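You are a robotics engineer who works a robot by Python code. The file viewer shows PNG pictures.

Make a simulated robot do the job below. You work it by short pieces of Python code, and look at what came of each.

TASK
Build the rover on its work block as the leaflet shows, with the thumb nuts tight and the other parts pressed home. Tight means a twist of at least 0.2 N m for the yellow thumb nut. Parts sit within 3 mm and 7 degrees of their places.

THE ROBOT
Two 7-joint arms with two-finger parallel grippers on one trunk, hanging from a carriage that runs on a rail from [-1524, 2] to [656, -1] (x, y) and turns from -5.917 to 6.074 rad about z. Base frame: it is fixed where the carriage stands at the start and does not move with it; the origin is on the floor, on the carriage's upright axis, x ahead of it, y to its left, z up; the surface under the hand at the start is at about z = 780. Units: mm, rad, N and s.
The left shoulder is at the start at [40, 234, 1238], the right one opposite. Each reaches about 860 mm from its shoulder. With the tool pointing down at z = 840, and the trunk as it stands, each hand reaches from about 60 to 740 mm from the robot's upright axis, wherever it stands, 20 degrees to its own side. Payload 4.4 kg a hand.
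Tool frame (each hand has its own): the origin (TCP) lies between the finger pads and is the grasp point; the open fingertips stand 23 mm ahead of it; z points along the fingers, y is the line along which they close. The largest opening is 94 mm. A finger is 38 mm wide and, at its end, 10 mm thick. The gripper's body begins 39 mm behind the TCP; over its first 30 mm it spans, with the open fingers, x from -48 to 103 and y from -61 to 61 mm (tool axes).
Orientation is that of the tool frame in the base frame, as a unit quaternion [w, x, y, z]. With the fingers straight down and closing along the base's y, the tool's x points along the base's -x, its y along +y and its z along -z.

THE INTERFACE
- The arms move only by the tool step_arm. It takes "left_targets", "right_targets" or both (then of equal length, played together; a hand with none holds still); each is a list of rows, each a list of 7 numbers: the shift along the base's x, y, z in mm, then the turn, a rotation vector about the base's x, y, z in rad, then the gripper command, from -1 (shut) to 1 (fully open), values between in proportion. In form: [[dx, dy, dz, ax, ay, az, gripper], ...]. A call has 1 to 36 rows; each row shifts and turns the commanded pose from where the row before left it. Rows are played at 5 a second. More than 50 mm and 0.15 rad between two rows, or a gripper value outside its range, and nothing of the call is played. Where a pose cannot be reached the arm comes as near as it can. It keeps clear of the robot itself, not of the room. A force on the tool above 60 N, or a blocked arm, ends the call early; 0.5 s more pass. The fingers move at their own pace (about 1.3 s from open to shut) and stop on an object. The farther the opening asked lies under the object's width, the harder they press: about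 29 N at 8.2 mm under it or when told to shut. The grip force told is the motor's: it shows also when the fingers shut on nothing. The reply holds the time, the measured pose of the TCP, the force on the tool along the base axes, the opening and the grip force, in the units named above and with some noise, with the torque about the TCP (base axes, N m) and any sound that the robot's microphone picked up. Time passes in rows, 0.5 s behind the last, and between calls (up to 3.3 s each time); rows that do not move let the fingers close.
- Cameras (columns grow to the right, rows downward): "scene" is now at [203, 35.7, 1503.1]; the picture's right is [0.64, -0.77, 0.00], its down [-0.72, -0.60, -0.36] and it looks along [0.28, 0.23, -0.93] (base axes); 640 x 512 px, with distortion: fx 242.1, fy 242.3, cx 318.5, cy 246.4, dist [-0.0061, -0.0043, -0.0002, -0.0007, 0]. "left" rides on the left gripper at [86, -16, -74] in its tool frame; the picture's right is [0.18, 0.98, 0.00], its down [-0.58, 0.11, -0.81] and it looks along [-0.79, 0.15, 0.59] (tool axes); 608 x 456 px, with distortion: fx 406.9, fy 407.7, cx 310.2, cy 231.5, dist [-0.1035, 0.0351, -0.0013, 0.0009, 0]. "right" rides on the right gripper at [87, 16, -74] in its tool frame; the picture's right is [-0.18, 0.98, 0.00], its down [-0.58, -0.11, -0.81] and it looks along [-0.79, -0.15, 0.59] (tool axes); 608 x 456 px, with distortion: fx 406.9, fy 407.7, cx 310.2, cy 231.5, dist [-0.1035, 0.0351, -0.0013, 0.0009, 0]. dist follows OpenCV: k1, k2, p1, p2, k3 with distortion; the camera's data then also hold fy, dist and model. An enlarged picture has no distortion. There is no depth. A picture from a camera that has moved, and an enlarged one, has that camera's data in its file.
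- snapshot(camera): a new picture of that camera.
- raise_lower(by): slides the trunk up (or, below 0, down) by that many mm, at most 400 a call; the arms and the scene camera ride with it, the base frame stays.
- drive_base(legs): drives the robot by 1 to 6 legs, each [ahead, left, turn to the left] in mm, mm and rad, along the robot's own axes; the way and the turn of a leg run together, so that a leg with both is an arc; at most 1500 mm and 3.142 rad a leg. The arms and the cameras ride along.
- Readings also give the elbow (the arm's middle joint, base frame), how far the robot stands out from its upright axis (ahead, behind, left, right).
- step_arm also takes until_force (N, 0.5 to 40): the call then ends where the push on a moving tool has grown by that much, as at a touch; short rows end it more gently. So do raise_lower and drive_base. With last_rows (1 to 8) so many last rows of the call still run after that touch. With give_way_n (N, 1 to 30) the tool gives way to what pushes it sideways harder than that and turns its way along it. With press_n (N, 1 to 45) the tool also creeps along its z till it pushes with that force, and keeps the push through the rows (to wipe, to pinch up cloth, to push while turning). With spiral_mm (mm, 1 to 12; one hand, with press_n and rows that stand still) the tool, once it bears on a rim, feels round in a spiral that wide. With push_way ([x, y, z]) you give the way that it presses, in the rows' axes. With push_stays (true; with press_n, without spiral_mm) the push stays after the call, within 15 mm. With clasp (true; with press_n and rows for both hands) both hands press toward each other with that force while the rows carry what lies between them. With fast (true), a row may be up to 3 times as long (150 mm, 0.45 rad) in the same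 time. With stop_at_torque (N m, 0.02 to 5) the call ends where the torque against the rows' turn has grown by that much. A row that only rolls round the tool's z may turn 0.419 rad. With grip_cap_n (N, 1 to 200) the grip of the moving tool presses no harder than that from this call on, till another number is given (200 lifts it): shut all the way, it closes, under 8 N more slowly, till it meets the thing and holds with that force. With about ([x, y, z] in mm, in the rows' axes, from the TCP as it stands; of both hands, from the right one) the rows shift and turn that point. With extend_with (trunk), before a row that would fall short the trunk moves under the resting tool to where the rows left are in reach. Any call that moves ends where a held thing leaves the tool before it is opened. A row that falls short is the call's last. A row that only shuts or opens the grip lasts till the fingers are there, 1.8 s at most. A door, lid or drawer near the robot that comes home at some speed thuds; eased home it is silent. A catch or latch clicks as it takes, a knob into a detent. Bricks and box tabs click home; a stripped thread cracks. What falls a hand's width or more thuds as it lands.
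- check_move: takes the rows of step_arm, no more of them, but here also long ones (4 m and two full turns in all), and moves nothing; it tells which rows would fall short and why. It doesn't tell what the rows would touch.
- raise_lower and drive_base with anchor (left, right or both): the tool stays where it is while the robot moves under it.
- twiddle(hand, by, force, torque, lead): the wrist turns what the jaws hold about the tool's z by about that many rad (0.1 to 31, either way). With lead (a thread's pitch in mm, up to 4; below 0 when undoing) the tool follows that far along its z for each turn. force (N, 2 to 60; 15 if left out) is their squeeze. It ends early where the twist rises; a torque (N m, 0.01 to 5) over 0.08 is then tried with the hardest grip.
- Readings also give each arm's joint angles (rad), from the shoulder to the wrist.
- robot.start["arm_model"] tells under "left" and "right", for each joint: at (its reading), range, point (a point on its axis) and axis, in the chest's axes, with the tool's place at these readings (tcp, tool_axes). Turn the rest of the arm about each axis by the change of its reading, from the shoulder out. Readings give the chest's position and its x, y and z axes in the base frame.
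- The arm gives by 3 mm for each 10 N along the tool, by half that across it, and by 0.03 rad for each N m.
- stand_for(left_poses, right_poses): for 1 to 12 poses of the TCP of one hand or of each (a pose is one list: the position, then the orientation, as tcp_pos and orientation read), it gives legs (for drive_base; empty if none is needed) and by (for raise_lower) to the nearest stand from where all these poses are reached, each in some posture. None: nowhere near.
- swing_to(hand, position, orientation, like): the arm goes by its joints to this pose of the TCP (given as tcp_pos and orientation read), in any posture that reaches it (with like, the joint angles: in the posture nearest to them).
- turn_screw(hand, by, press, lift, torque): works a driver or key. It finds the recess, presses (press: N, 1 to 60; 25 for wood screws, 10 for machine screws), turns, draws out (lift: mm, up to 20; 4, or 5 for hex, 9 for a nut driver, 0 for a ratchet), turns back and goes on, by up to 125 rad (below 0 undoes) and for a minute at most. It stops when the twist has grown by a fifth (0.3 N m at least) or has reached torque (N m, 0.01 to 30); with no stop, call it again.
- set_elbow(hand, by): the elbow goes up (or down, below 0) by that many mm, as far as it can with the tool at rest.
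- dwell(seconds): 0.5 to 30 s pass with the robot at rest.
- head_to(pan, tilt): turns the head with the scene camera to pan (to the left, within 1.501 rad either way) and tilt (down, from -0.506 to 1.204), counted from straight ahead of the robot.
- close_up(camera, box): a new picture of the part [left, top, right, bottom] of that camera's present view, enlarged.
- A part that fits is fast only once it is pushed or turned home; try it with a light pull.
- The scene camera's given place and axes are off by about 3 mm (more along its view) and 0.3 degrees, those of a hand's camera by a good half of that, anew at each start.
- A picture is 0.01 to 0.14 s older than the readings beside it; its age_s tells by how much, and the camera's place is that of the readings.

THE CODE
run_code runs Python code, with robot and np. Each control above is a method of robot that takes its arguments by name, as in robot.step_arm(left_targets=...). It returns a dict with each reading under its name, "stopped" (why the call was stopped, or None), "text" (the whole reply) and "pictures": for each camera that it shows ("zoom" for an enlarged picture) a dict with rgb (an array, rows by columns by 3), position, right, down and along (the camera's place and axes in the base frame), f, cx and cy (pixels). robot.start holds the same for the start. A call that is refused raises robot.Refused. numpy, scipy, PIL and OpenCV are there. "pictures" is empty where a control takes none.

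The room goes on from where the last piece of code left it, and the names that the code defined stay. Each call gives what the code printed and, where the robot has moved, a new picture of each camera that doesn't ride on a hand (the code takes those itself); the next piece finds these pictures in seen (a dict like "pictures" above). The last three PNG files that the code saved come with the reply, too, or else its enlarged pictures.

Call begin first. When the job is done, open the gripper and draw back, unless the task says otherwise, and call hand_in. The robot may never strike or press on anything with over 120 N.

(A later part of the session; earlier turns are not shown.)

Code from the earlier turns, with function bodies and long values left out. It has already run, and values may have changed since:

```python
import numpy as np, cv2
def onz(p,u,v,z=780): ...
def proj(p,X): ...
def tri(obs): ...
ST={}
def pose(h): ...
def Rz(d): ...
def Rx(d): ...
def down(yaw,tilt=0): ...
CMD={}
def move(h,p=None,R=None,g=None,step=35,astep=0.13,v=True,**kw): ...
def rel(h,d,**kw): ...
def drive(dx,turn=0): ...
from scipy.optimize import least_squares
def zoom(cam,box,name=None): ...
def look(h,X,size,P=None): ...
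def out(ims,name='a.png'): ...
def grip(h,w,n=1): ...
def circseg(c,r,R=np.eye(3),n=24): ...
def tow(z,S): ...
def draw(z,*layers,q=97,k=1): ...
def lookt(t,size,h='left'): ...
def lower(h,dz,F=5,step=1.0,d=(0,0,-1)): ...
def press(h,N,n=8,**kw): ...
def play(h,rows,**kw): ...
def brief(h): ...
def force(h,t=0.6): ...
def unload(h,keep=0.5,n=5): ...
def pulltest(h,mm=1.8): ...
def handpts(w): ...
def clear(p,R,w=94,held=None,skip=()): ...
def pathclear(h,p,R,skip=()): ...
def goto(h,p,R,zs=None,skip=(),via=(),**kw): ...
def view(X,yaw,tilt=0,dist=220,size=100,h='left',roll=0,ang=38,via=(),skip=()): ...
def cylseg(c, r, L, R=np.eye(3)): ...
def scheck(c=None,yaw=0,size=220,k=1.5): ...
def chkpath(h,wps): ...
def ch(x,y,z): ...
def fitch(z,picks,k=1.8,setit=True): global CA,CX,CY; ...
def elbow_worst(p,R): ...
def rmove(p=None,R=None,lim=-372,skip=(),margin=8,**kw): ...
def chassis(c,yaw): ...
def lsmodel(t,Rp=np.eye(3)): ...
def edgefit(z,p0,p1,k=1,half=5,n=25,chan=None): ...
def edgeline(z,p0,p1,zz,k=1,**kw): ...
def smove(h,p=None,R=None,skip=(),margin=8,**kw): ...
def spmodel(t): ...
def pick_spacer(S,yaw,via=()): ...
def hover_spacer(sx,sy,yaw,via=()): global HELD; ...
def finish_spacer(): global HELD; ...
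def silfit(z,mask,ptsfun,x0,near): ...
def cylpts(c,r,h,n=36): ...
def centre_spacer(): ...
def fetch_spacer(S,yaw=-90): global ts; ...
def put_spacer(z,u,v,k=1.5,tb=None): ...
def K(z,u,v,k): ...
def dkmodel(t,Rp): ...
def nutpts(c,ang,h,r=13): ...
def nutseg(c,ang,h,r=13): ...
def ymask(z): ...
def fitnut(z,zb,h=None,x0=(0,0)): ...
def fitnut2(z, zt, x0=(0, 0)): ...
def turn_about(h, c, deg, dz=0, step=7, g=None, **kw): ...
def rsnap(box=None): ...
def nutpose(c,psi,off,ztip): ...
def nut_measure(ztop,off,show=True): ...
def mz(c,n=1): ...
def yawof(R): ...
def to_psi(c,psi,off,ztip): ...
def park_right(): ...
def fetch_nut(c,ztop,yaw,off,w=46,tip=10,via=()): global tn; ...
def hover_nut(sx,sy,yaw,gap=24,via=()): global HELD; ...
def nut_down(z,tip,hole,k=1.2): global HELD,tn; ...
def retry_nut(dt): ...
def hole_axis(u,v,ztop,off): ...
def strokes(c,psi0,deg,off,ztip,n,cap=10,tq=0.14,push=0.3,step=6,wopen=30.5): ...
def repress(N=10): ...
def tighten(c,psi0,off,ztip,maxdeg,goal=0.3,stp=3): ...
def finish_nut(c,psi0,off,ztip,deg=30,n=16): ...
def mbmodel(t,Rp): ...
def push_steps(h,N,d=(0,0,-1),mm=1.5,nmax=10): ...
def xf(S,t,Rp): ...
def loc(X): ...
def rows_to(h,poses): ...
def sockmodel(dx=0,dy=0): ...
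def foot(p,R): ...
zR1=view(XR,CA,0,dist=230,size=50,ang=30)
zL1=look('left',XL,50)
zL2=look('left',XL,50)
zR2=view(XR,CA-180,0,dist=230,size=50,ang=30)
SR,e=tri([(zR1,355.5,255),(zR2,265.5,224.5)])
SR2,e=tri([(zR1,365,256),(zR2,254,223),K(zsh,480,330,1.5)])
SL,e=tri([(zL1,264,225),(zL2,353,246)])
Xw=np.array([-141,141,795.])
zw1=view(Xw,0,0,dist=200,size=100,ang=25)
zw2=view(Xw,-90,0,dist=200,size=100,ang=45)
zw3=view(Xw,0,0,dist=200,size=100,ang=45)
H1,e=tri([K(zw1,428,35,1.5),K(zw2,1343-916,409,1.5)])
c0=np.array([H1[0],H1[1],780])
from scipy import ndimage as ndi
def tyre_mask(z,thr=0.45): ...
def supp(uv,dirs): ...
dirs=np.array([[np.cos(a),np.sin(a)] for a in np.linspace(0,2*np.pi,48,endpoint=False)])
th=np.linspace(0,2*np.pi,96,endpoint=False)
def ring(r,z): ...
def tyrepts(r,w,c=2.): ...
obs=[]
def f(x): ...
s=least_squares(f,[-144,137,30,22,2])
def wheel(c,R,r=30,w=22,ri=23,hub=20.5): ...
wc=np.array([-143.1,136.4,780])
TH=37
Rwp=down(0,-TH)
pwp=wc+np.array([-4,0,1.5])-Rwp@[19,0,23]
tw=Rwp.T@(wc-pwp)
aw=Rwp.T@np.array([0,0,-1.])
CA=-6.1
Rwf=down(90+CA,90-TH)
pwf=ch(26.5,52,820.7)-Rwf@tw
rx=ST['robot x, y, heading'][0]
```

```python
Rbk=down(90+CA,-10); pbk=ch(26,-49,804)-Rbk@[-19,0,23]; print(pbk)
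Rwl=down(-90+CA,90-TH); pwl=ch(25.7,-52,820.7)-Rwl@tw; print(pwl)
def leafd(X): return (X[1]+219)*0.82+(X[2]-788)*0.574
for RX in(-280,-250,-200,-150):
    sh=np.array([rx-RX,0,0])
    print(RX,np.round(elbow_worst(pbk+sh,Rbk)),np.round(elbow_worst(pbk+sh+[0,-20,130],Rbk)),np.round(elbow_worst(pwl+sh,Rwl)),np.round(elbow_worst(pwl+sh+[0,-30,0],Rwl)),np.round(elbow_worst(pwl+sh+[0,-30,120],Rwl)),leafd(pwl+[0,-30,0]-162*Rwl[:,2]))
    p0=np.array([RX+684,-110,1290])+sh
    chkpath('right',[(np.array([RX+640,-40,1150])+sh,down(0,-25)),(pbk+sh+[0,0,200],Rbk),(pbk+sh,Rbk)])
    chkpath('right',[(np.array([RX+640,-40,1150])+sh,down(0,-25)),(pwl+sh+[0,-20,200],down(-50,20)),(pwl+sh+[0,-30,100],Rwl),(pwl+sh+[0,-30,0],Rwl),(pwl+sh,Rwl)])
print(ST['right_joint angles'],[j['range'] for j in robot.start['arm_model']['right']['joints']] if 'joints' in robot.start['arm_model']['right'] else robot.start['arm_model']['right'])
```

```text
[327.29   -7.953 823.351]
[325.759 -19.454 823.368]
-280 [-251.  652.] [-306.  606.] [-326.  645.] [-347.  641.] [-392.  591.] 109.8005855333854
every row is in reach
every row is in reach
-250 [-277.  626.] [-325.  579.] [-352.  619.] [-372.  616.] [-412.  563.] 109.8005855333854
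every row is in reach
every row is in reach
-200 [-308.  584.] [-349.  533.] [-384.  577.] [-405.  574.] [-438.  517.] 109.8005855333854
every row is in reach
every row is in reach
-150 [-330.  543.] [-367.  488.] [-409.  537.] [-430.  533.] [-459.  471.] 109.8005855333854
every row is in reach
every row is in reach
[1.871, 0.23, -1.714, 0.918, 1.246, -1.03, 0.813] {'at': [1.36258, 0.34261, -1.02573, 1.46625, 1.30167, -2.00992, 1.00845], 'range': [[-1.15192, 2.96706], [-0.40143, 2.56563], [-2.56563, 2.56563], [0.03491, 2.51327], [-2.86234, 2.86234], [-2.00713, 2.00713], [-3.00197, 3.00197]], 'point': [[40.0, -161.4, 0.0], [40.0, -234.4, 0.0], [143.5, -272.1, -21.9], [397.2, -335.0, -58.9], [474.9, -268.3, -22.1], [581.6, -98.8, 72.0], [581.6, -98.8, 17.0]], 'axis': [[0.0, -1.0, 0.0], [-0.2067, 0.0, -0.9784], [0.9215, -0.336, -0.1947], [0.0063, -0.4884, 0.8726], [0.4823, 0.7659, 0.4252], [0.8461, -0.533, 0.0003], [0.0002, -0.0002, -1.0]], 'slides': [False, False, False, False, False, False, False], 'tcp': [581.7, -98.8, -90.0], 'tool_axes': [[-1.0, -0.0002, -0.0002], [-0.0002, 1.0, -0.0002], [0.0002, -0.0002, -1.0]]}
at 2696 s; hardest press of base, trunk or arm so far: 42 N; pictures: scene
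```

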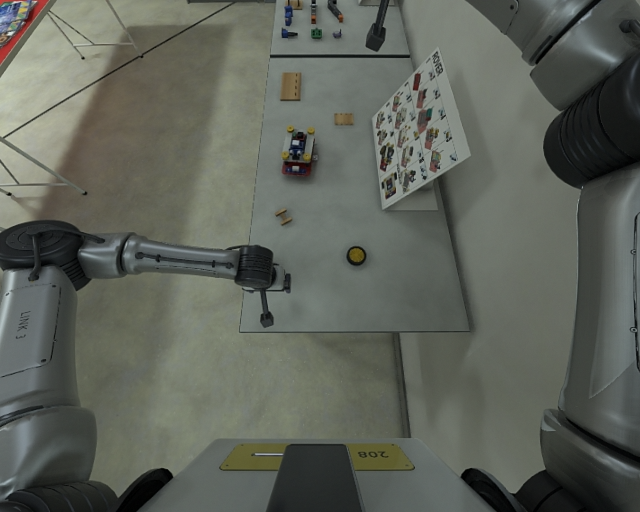

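```python
grip('left',76)
smove('left',pwp+[0,0,90],Rwp)
move('left',pwp+[0,0,30],Rwp,step=12,until_force=4)
z1=look('left',wc+[0,0,11],110)
a=draw(z1,wheel(wc,np.eye(3)),k=1.5,q=90)
move('left',pwp,Rwp,step=5,until_force=3)
z1=look('left',wc+[0,0,11],110)
out([a,draw(z1,wheel(wc,np.eye(3)),k=1.5,q=90)])
```

```text
left p [-193.9  131.9  861.4] cmd [-193.6  131.3  862.3] yaw -0.1 F [0.1, 1.0, -0.2] M [-0.04, -0.03, 0.0] w 75.6 gf 0.0 
left p [-145.2  135.9  901.3] cmd [-145.7  136.3  901.3] yaw -0.0 F [-0.5, -0.2, 0.8] M [0.02, 0.0, -0.03] w 75.6 gf 0.0 
left p [-145.   135.5  841.8] cmd [-145.7  136.3  841.4] yaw -0.0 F [0.0, 0.3, 0.2] M [0.0, 0.0, 0.0] w 75.6 gf 0.1 
left p [-146.1  135.5  811.4] cmd [-145.8  136.3  811.3] yaw -0.2 F [-0.5, 0.6, -0.5] M [0.01, 0.0, 0.03] w 75.6 gf 0.0
at 2703 s; hardest press of base, trunk or arm so far: 42 N; pictures: scene, a.png
```

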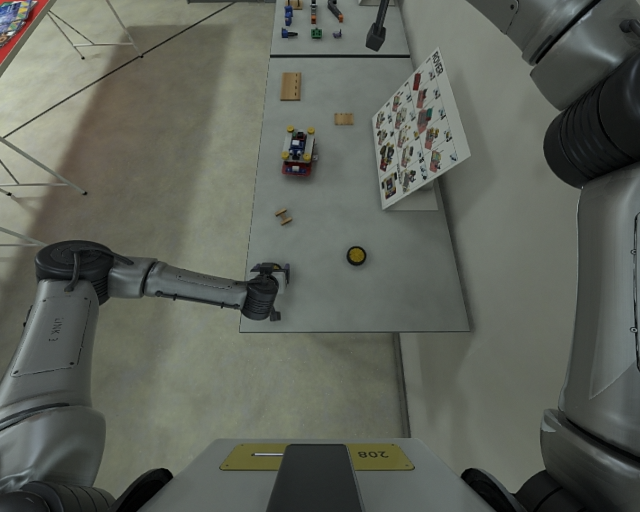

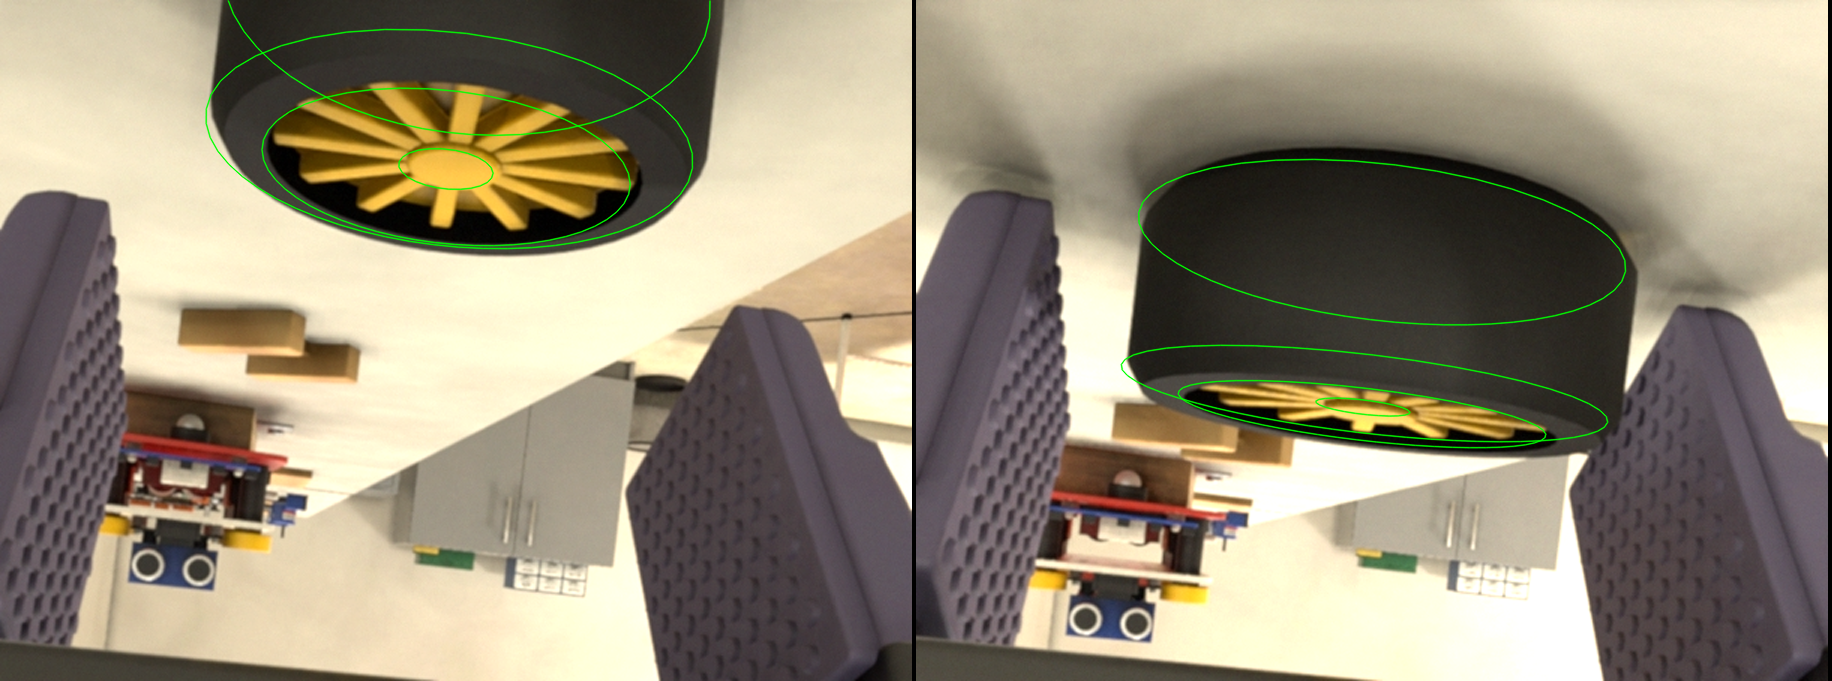

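```python
rel('left',[0,1.1,0])
grip('left',0)
print(force('left'))
zg0=lookt(tw-aw*11,100)
rel('left',[0,0,30],step=8)
zg=lookt(tw-aw*11,100)
Rtw=Rwp.T
out([draw(z,wheel(z['tcp']+z['Rt']@tw,z['Rt']@Rtw),k=1.5,q=90) for z in (zg0,zg)])
```

```text
left p [-144.5  136.7  810.5] cmd [-145.6  137.3  811.2] yaw -0.2 F [-0.2, -0.4, 0.2] M [0.02, -0.04, -0.02] w 75.6 gf 0.1 
left p [-145.4  136.   812.5] cmd [-145.6  137.1  811.4] yaw -0.2 F [-0.2, 0.6, 0.1] M [-0.02, 0.02, 0.04] w 58.9 gf 28.5 
[ 0.2 -0.2 -0.8]
left p [-145.   137.3  841.1] cmd [-145.5  137.2  841.3] yaw -0.2 F [0.3, 0.9, -0.6] M [-0.03, 0.01, 0.0] w 58.9 gf 29.1
at 2706 s; hardest press of base, trunk or arm so far: 42 N; pictures: scene, a.png
```

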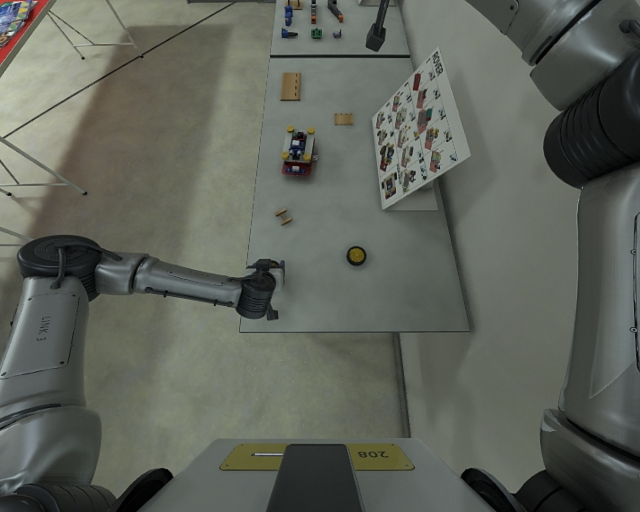

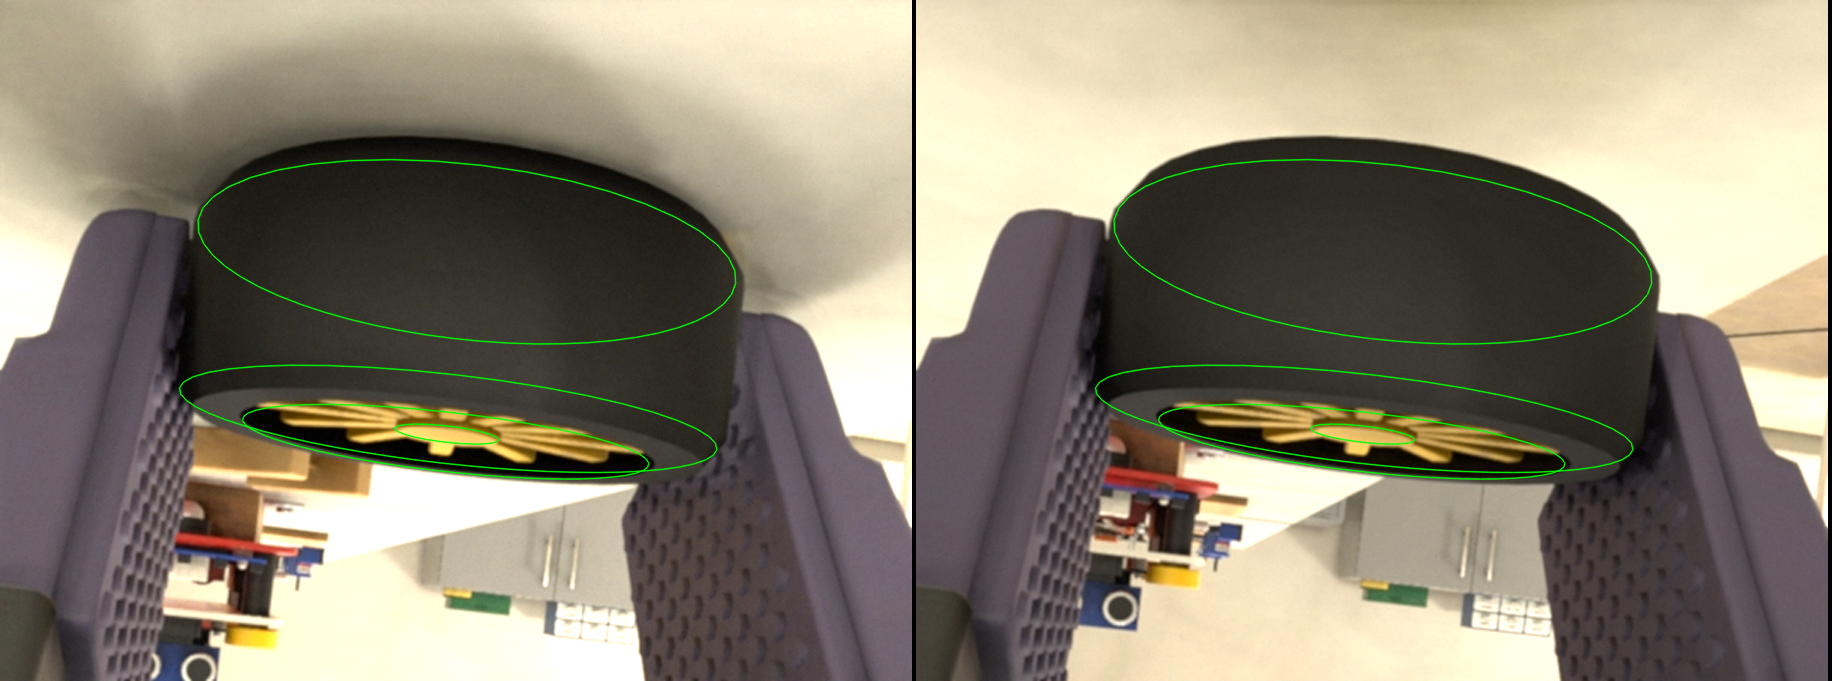

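```python
HELD=np.array([tw+Rtw@p for p in tyrepts(30,22)[::6]])
rel('left',[0,0,130],step=25)
smove('left',[-100,200,980],down(45,20))
drive(-240-ST['robot x, y, heading'][0])
smove('left',pwf+[0,70,110],Rwf)
print(ST['left_joint angles'],ST['left_elbow'])
rx=ST['robot x, y, heading'][0]
rmove([rx+640,-60,1150],down(0,-25))
rmove(pbk+[20,-25,190],down(45,-15))
rmove(pbk+[0,-25,130],Rbk)
print(ST['right_joint angles'])
P=rsnap(); out([draw(P,k=2)])
```

```text
left p [-145.3  137.   970.4] cmd [-145.5  137.1  971.2] yaw -0.2 F [0.1, 0.5, -0.6] M [0.02, -0.01, -0.01] w 58.9 gf 28.7 
left p [-97.6 200.  981.1] cmd [-99.7 200.  980.1] yaw 45.0 F [-0.1, 0.6, -0.1] M [0.04, -0.01, 0.0] w 58.9 gf 29.2 
robot [-239.8, 1.3, 1241.2] [-238.9, 3.7, -0.004] [820.0, 94.0, 570.0, 366.0] None
left p [344.2 217.  933.3] cmd [344.2 216.6 933.3] yaw 84.1 F [0.5, -0.9, 0.1] M [0.02, 0.02, -0.03] w 58.9 gf 29.5 
[1.101, 0.757, -1.375, 1.25, 2.253, -1.122, 1.613] [65.4, 470.1, 1112.8]
right p [ 403.   -60.3 1149.4] cmd [ 402.3  -60.7 1149.7] yaw -0.0 F [-0.5, 0.3, 0.9] M [0.0, -0.01, 0.03] w 5.8 gf 0.0 elb [156.1, -332.5, 1314.9]
right p [ 346.3  -31.3 1012.1] cmd [ 346.6  -32.2 1013.3] yaw 44.8 F [0.3, 0.4, -0.5] M [0.02, -0.01, -0.01] w 5.8 gf 0.0 elb [160.4, -339.1, 1237.0]
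right p [327.1 -32.8 953.4] cmd [327.2 -32.9 953.2] yaw 84.0 F [-0.2, -0.5, 0.1] M [0.02, 0.0, 0.01] w 5.8 gf 0.1 elb [160.7, -331.0, 1202.1]
[1.491, 0.335, -1.812, 1.45, 1.587, -1.131, -0.358]
at 2721 s; hardest press of base, trunk or arm so far: 42 N; pictures: scene, a.png
```

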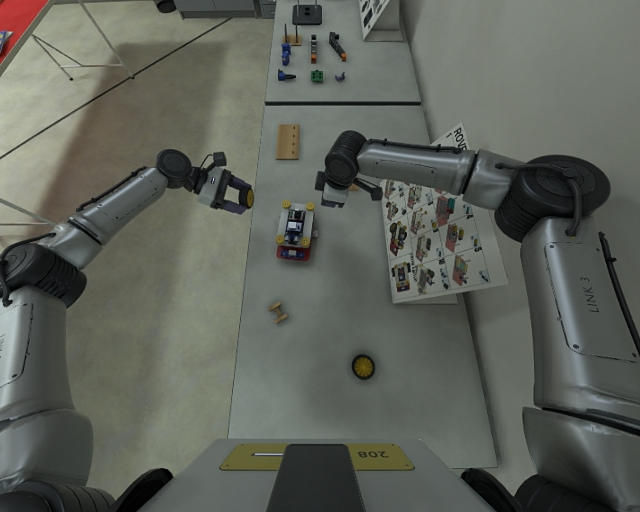

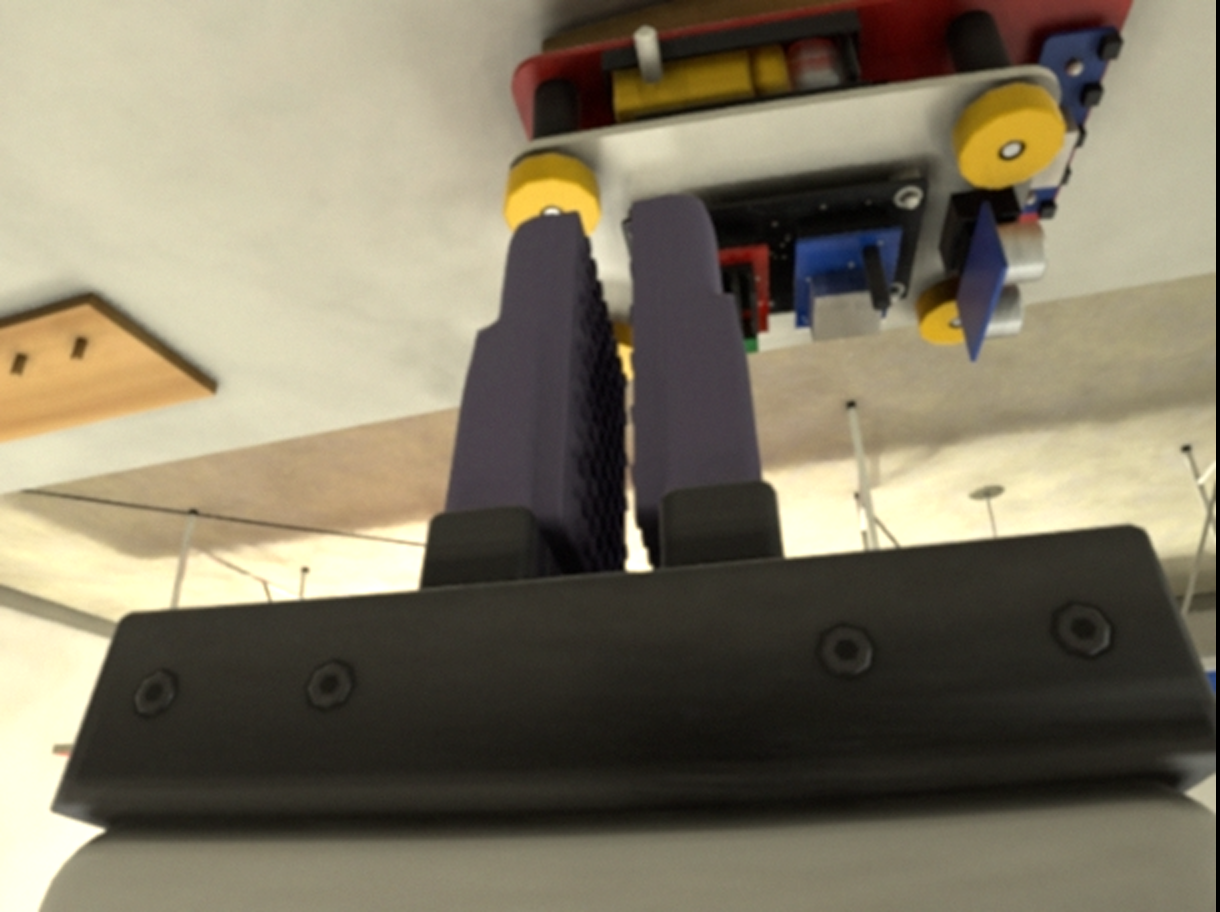

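```python
zi=zoom('scene',[222,175,276,218])
grip('right',24)
move('right',pbk+Rz(CA)@[0,-22,60],step=20,until_force=4)
move('right',pbk+Rz(CA)@[0,-22,0],step=10,until_force=3)
P=rsnap()
edge=[(ch(-60,-48.5,809),ch(60,-48.5,809)),(ch(25.7,-47,820.6),ch(25.7,-61,820.6))]
out([draw(zi,k=1.3),draw(P,edge,k=1.8)])
```

```text
right p [327.2 -32.9 953.4] cmd [327.2 -32.9 953.2] yaw 84.0 F [-0.2, 0.1, 0.1] M [0.01, 0.02, -0.01] w 23.9 gf 0.1 elb [160.7, -331.0, 1202.1]
right p [325.1 -28.3 883.1] cmd [325.  -29.6 883.3] yaw 84.0 F [-0.1, -0.9, 0.7] M [0.01, -0.02, -0.01] w 23.9 gf 0.0 elb [155.4, -312.6, 1161.7]
right p [324.9 -27.8 822.8] cmd [324.9 -29.6 823.3] yaw 84.0 F [0.0, 0.7, -0.5] M [-0.01, 0.03, 0.02] w 23.9 gf 0.1 elb [150.5, -292.6, 1124.1]
at 2728 s; hardest press of base, trunk or arm so far: 42 N; pictures: scene, a.png
```

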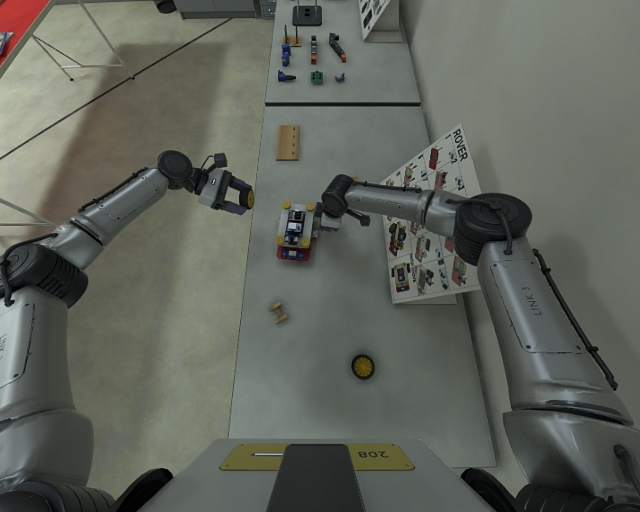

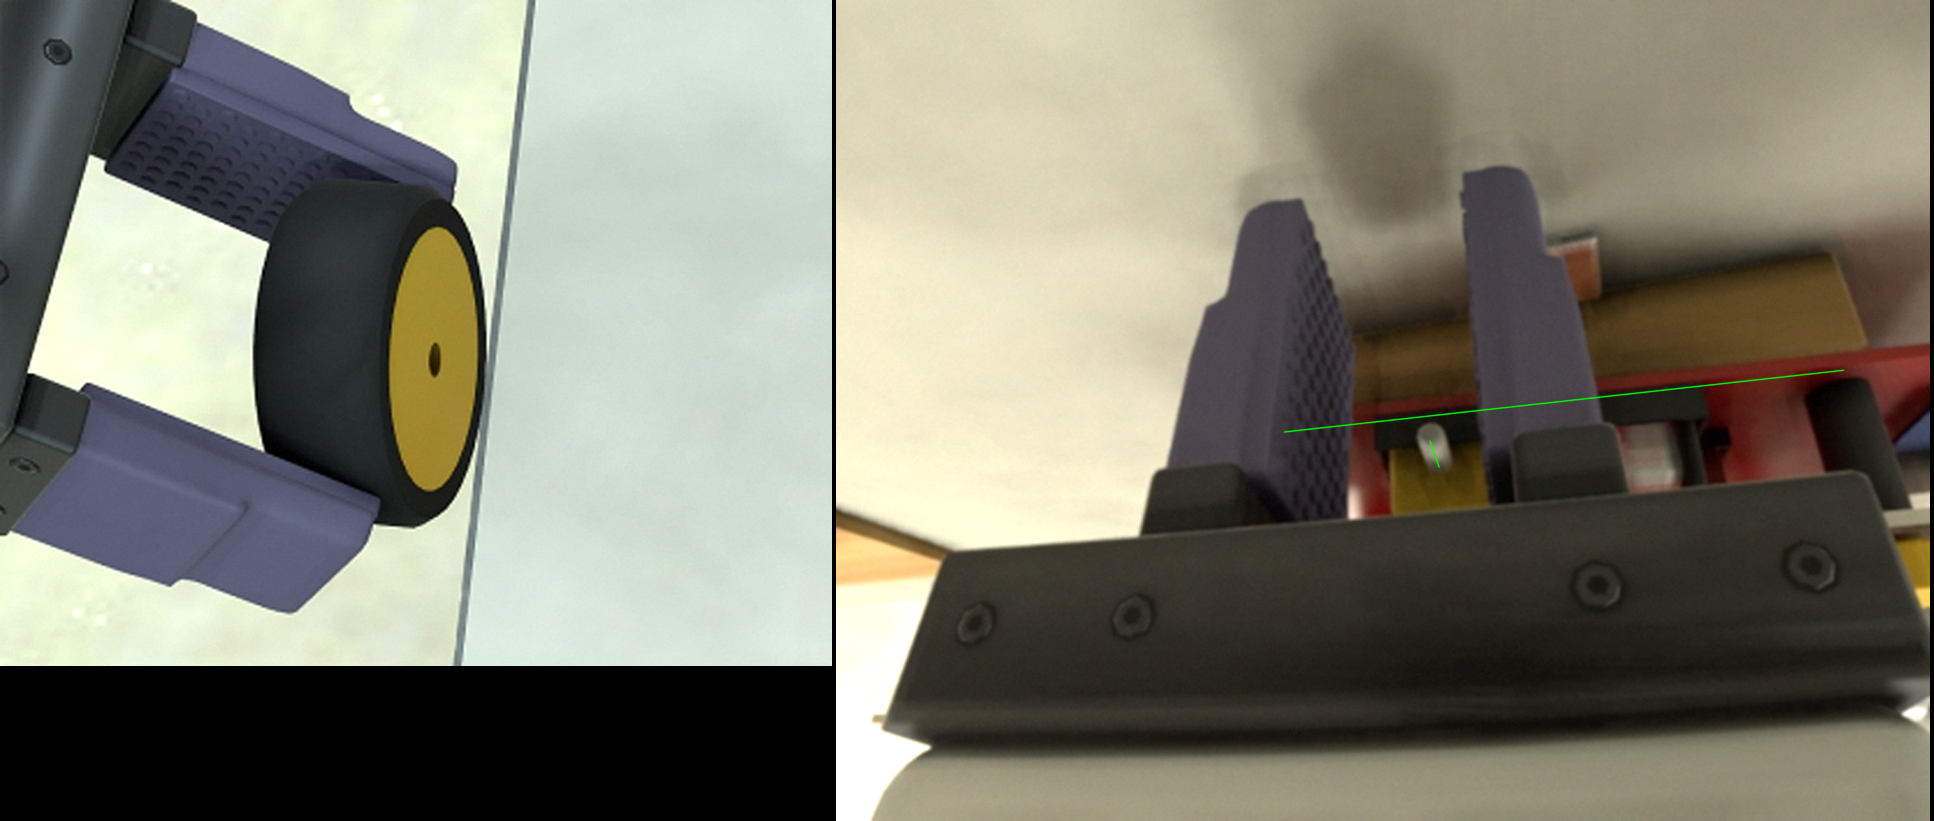

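```python
print([loc(onz(zL1,u,v,809)).round(1) for u,v in [(284,452),(406,0)]],[loc(onz(zL2,u-612,v,809)).round(1) for u,v in [(874,0),(847,452)]],[loc(onz(zR2,u-612,v,809)).round(1) for u,v in [(1018,0),(917,452)]])
print('deck',[loc(onz(zL1,u,v,844.5)).round(1) for u,v in [(516,0),(376,452)]],[loc(onz(zR1,u,v,844.5)).round(1) for u,v in [(321,0),(232,452)]])
print(loc(SR),loc(SR2),loc(SL))
c=CMD['right']; print(loc(c['p']+c['R']@[-19,0,23]))
```

```text
[array([ 57.2, -49.8, 809. ]), array([  9.2, -50.1, 809. ])] [array([ 40.6, -49.8, 809. ]), array([ -5.1, -50. , 809. ])] [array([ 42.4,  50.2, 809. ]), array([ -4.3,  50.1, 809. ])]
deck [array([ -8.6, -49.1, 844.5]), array([ 31.3, -49. , 844.5])] [array([ -6.2,  51.1, 844.5]), array([ 33. ,  51. , 844.5])]
[ 26.423  60.421 821.569] [ 26.495  61.504 820.507] [ 25.965 -59.837 820.591]
[ 25.958 -70.705 803.946]
at 2728 s; hardest press of base, trunk or arm so far: 42 N; pictures: none, as the robot has not moved
```

```python
u=Rz(CA)@[0,1.,0]
move('right',CMD['right']['p']+u*14,step=4,until_force=3)
move('right',CMD['right']['p']+u*5.3,step=1,until_force=2.5)
c=CMD['right']; print(loc(c['p']+c['R']@[-19,0,23]))
def wpose(y,x=26.4,z=820.7): return ch(x,y,z)-Rwf@tw
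smove('left',wpose(85,z=880),Rwf)
move('left',wpose(72),Rwf,step=10,until_force=3)
z1=look('left',ch(26.4,68,820.7),90)
shaftR=cylseg(ch(26.4,47,820.7),ch(26.4,60.4,820.7),2.7) if False else xf(circseg([0,0,0],2.7)+circseg([0,0,0.9],1.8),ch(26.4,60.4,820.7),Rz(CA)@Rx(-90))
out([draw(z1,wheel(z1['tcp']+z1['Rt']@tw,z1['Rt']@Rtw),shaftR,k=2,q=90)])
```

```text
right p [326.8 -14.1 823.7] cmd [326.5 -15.4 823.3] yaw 84.0 F [0.5, -0.2, -0.2] M [-0.01, 0.01, 0.03] w 23.9 gf 0.1 elb [153.7, -287.7, 1124.3]
right p [327.2  -9.2 822.9] cmd [327.1 -10.  823.3] yaw 84.0 F [0.9, 0.6, -0.3] M [0.02, -0.03, 0.01] w 23.9 gf 0.0 elb [156.0, -280.0, 1123.4]
[ 25.991 -51.088 803.951]
left p [346.8 176.9 882.6] cmd [347.4 178.2 882.6] yaw 83.9 F [0.9, -0.1, -0.1] M [0.02, -0.03, 0.0] w 58.9 gf 28.5 
left p [346.  166.4 823.9] cmd [346.2 166.1 823.5] yaw 83.9 F [0.5, -0.6, -1.0] M [0.0, -0.01, -0.01] w 58.9 gf 28.6
at 2735 s; hardest press of base, trunk or arm so far: 42 N; pictures: scene, a.png
```

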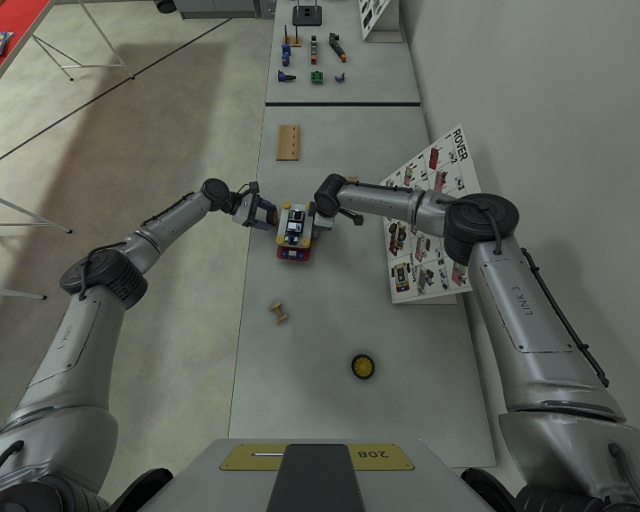

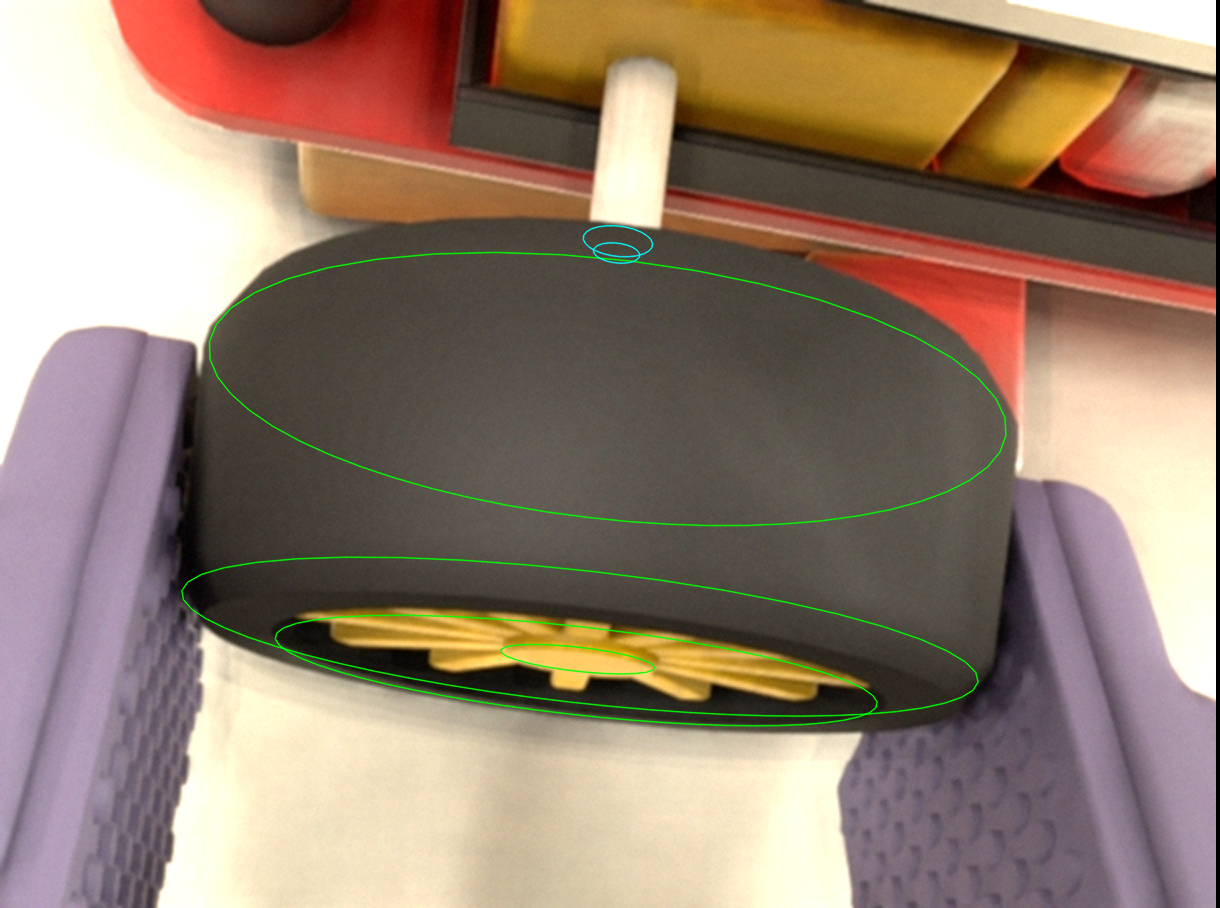

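```python
print([loc(onz(*K(z1,u_,v_,2),820.7)).round(2) for u_,v_ in [(607,72),(677,80),(590,220),(662,228)]], loc(z1['tcp']+z1['Rt']@tw), loc(CMD['left']['p']+CMD['left']['R']@tw))
move('left',wpose(72,z=860),Rwf,step=10)
move('left',wpose(54.5,z=860),Rwf,step=4,until_force=3)
def wcen(): 
    p,R=pose('left'); return loc(p+R@tw)
def wcmd(): return loc(CMD['left']['p']+CMD['left']['R']@tw)
move('left',wpose(54.5,z=856.5),Rwf,step=1,until_force=2.5)
for i in range(12):
    play('left',[[0,0,-0.5,0,0,0,-1]]); F=force('left',1.0); print(wcmd().round(2),wcen().round(2),F,ST.get('left_mean force'))
    if F[2]>2.2: break
```

```text
[array([ 28.67,  47.68, 820.7 ]), array([ 23.16,  47.26, 820.7 ]), array([ 28.71,  59.16, 820.7 ]), array([ 23.04,  58.79, 820.7 ])] [ 25.915  72.406 820.84 ] [ 26.321  72.094 820.853]
left p [346.  165.6 862.5] cmd [346.2 165.9 862.6] yaw 83.9 F [0.0, 0.8, -1.2] M [0.02, 0.0, 0.0] w 58.9 gf 28.8 
left p [344.2 150.  862.8] cmd [344.4 148.9 862.7] yaw 83.9 F [-0.2, -0.1, 0.3] M [0.0, -0.02, 0.02] w 58.9 gf 29.0 
left p [343.5 149.2 859.8] cmd [344.3 148.7 859.3] yaw 84.0 F [-0.6, 0.6, -0.4] M [0.03, 0.0, -0.01] w 58.9 gf 29.3 
[ 26.25  54.58 856.13] [ 25.32  54.87 857.3 ] [ 0.6 -0.2 -0.2] [0.0, 0.14, -0.48]
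[ 26.09  54.63 855.56] [ 25.23  54.76 855.4 ] [ 0.9 -0.1 -0.1] [0.07, 0.07, -0.45]
[ 26.09  54.63 855.06] [ 25.23  54.75 855.43] [ 0.9  0.  -1.2] [-0.09, -0.36, -0.41]
[ 26.11  54.62 854.51] [ 26.14  54.66 854.2 ] [-0.4  0.2  0.2] [0.33, 0.08, -0.18]
[ 26.11  54.62 854.01] [ 26.24  54.66 854.23] [ 0.  -0.3 -0.1] [0.11, -0.28, -0.27]
[ 25.95  54.54 853.36] [ 24.92  53.91 852.43] [-0.2 -0.1 -0.5] [0.23, -0.16, -0.17]
[ 25.95  54.54 852.86] [ 24.88  53.92 852.34] [ 0.  -0.8 -0.3] [-0.27, 0.03, -0.2]
[ 25.89  54.39 852.28] [ 25.65  53.79 852.59] [-0.5  0.1 -0.9] [0.1, 0.1, -0.24]
[ 25.89  54.39 851.78] [ 25.65  53.79 852.49] [-0.1 -1.  -0.9] [0.08, 0.22, -0.19]
[ 25.91  54.38 851.42] [ 25.83  54.31 852.43] [ 0.2 -0.5  2.5] [1.01, -0.33, 2.61]
at 2753 s; hardest press of base, trunk or arm so far: 42 N; pictures: scene
```

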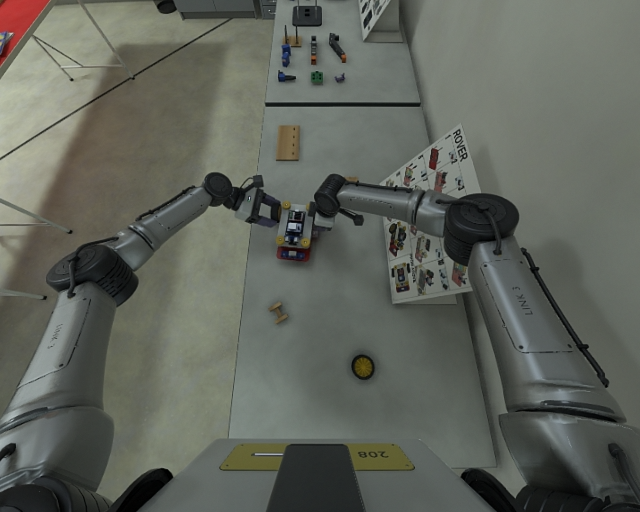

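```python
move('left',wpose(54.5,z=857),Rwf,step=3)
move('left',wpose(76,x=26.5,z=857),Rwf,step=8)
move('left',wpose(76,x=26.5,z=819.4),Rwf,step=10,until_force=3)
z1=look('left',ch(26.4,68,820.7),90)
out([draw(z1,wheel(z1['tcp']+z1['Rt']@tw,z1['Rt']@Rtw),shaftR,k=2,q=90)])
print(wcen(),wcmd(),loc(z1['tcp']+z1['Rt']@tw))
```

```text
left p [343.4 148.7 858.9] cmd [344.3 148.6 859.6] yaw 84.0 F [0.7, 0.9, -0.4] M [0.04, -0.01, -0.06] w 58.9 gf 29.2 
left p [346.5 170.3 858.6] cmd [346.8 170.  859.6] yaw 83.9 F [-0.7, 0.5, -0.1] M [0.01, 0.02, 0.01] w 58.9 gf 28.9 
left p [345.7 168.8 822. ] cmd [346.7 169.9 822.1] yaw 83.9 F [-0.9, 0.4, -0.6] M [0.03, -0.02, -0.02] w 58.9 gf 28.3 
[ 25.557  74.705 819.279] [ 26.403  75.867 819.388] [ 26.013  75.357 819.023]
at 2756 s; hardest press of base, trunk or arm so far: 42 N; pictures: scene, a.png
```

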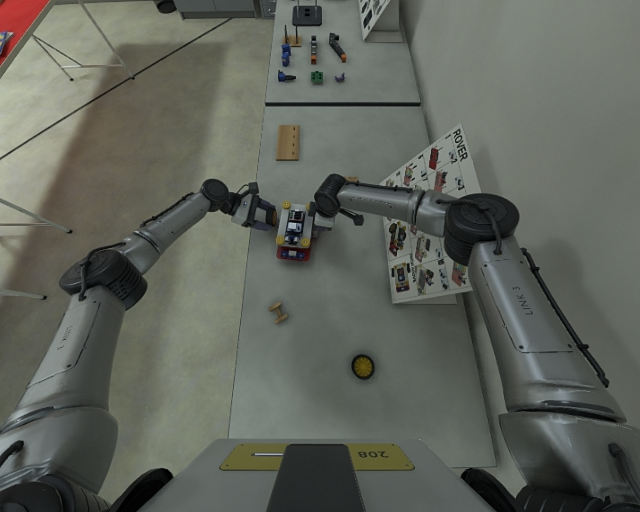

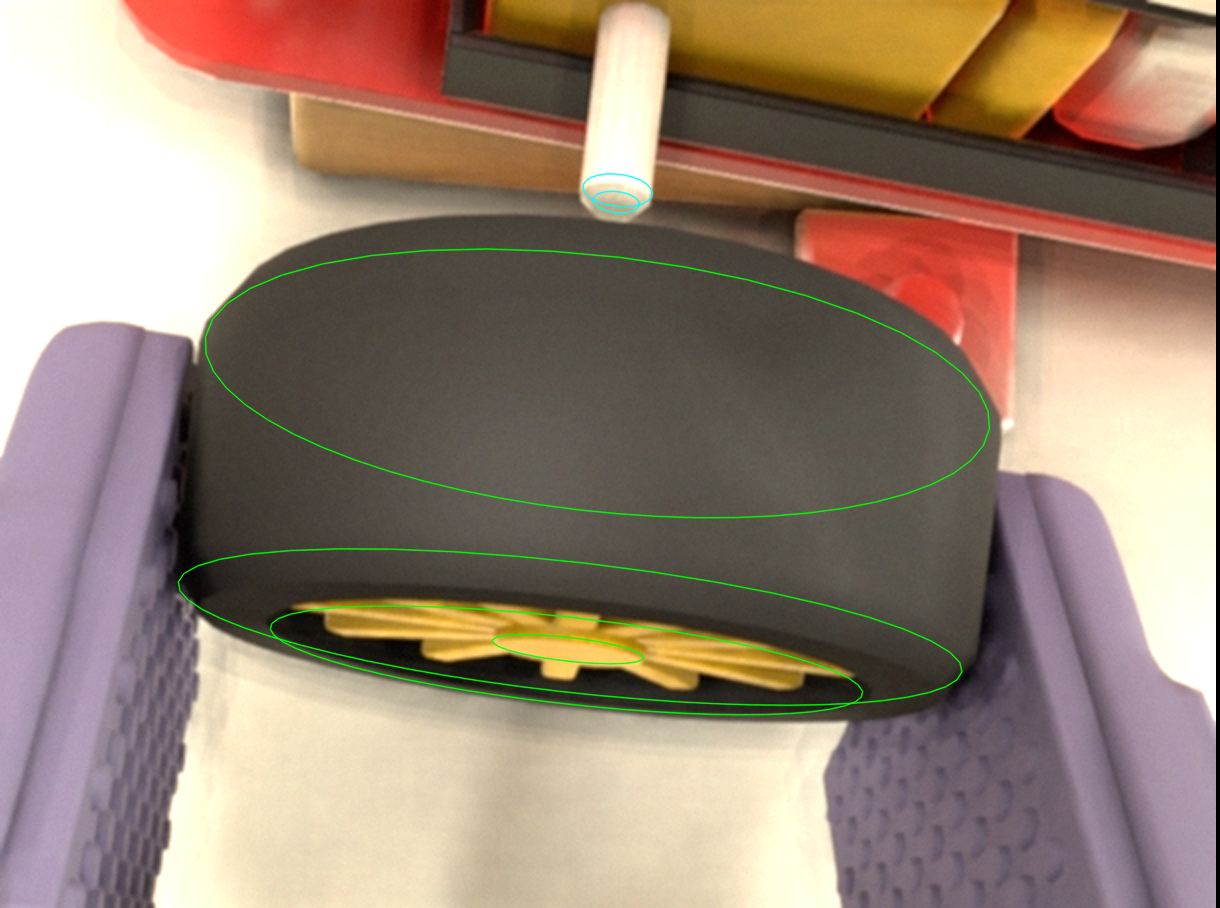

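```python
ux=Rz(CA)@[1.,0,0]
move('left',CMD['left']['p']+ux*0.55-u*12.5,step=2.5,until_force=2.5)
def wstep(n,mm=1.2,N=6):
    for i in range(n):
        play('left',[[*(-u*mm/3),0,0,0,-1]]*3+[[0,0,0,0,0,0,-1]]*3)
        F=Rz(-CA)@np.array(ST['left_mean force'],float); Fr=Rz(-CA)@np.array(ST['right_wrist_force'],float)
        print(wcmd().round(1),wcen().round(1),'F',F.round(1),'M',ST['left_moment'],'Fr',Fr.round(1))
        if F[1]>N or ST['stopped']: break
wstep(10)
z1=look('left',ch(26.4,60,820.7),90)
out([draw(z1,wheel(z1['tcp']+z1['Rt']@tw,z1['Rt']@Rtw),shaftR,k=2,q=90)])
```

```text
left p [344.7 157.5 821.4] cmd [345.8 157.4 822. ] yaw 83.9 F [0.2, 0.0, -0.5] M [0.0, -0.01, 0.0] w 58.9 gf 28.3 
[ 26.8  62.1 819.2] [ 26.1  61.1 818.4] F [-0.3 -0.1 -0.5] M [-0.02, 0.03, 0.0] Fr [-0.4  0.4  0.1]
[ 26.7  60.8 819.1] [ 26.   60.6 818.3] F [-0.2  0.7  0.1] M [-0.02, -0.05, -0.01] Fr [-0.2 -0.1  0.4]
[ 26.6  59.6 819.2] [ 26.2  59.1 819.4] F [-0.1 -0.1 -0.2] M [0.0, 0.0, 0.0] Fr [ 0.3 -0.1 -0.4]
[ 26.5  58.3 819.2] [ 25.5  57.8 819.3] F [-0.1  0.1 -0.2] M [0.0, 0.0, 0.0] Fr [-0.2 -0.1  0.4]
[ 26.5  57.1 819.2] [ 25.9  57.3 819.3] F [-1.5  0.9  0.6] M [0.0, 0.0, -0.05] Fr [0.3 0.4 0.1]
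[ 26.4  55.9 819.2] [ 25.8  55.  819. ] F [-0.2  0.2  0.2] M [0.03, 0.0, 0.01] Fr [-0.2  0.5 -0.1]
[ 26.4  54.7 819.1] [ 25.7  54.6 818.7] F [-0.4  0.1  0.1] M [0.0, 0.02, 0.01] Fr [-0.4  0.3  0. ]
[ 26.3  53.5 819.1] [ 25.9  54.2 818.7] F [-1.7  1.3  0.9] M [-0.06, -0.06, -0.05] Fr [-0.6 -0.6  0.6]
[ 26.3  52.2 819.1] [ 26.6  51.1 818.8] F [-0.2  0.4 -0.2] M [0.01, 0.05, -0.04] Fr [-0.3 -0.3  0.1]
[ 26.3  51.  819.1] [ 26.6  51.  818.9] F [-0.3  1.4 -0.3] M [0.0, 0.04, 0.01] Fr [0.8 0.1 0.1]
at 2771 s; hardest press of base, trunk or arm so far: 42 N; pictures: scene, a.png
```

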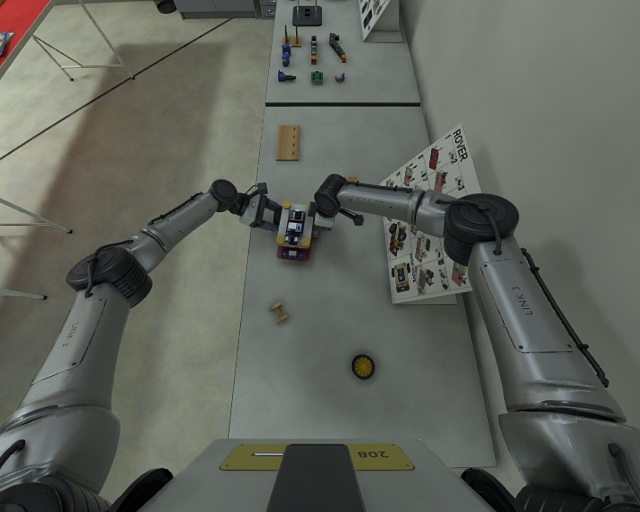

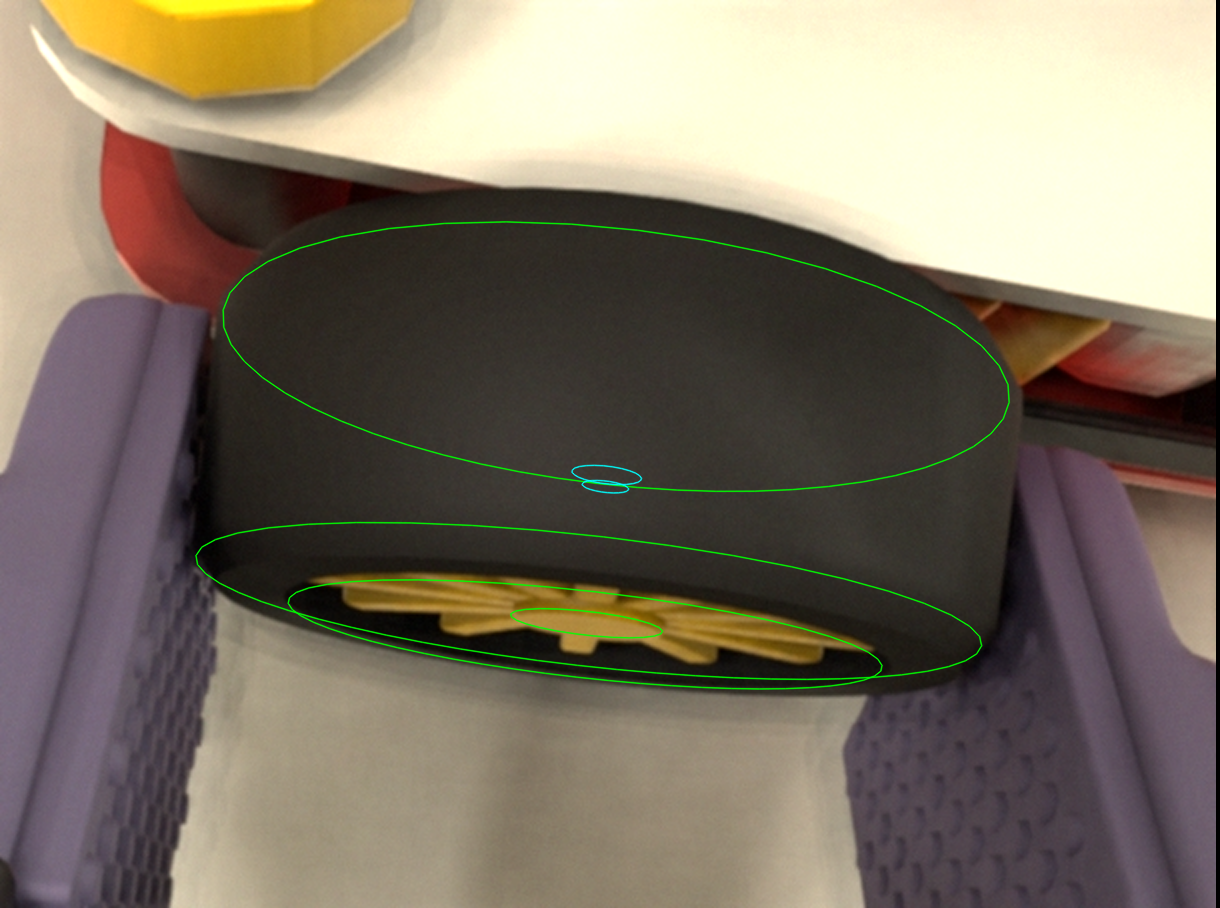

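```python
wstep(7,N=10)
z1=look('left',ch(26.4,55,820.7),110)
out([draw(z1,wheel(z1['tcp']+z1['Rt']@tw,z1['Rt']@Rtw),k=2,q=90)])
```

```text
>> heard: snap
[ 26.3  49.8 819.1] [ 26.8  50.7 819.2] F [-1.2  3.7 -0.2] M [-0.02, 0.01, -0.09] Fr [ 0.8 -1.3 -0.7]
[ 26.3  48.6 819.1] [ 26.1  51.9 819.1] F [-0.5  5.3 -0.4] M [-0.02, 0.0, -0.1] Fr [ 0.6 -2.9 -0.4]
[ 26.3  47.4 819.1] [ 26.3  51.8 819.1] F [-1.4  6.7  2.1] M [-0.11, 0.01, -0.14] Fr [-0.1 -3.5 -0.3]
[ 26.3  46.2 819.1] [ 28.1  50.3 819.1] F [-1.7  7.   1.4] M [-0.06, 0.01, -0.13] Fr [ 0.4 -4.5  0.6]
[ 26.3  45.  819.1] [ 28.3  50.2 819.1] F [-2.1  8.4  2.5] M [-0.1, -0.01, -0.18] Fr [ 0.6 -5.   0.6]
[ 26.3  43.8 819.1] [ 28.7  49.9 819.1] F [-1.9  9.3  2.4] M [-0.03, 0.02, -0.22] Fr [ 0.3 -6.7  0.1]
[ 26.3  42.6 819.1] [ 28.9  48.4 818.9] F [-1.2 10.1  0.3] M [-0.02, 0.05, -0.22] Fr [ 1.4 -7.9  1.3]
at 2780 s; hardest press of base, trunk or arm so far: 42 N; pictures: scene, a.png
```

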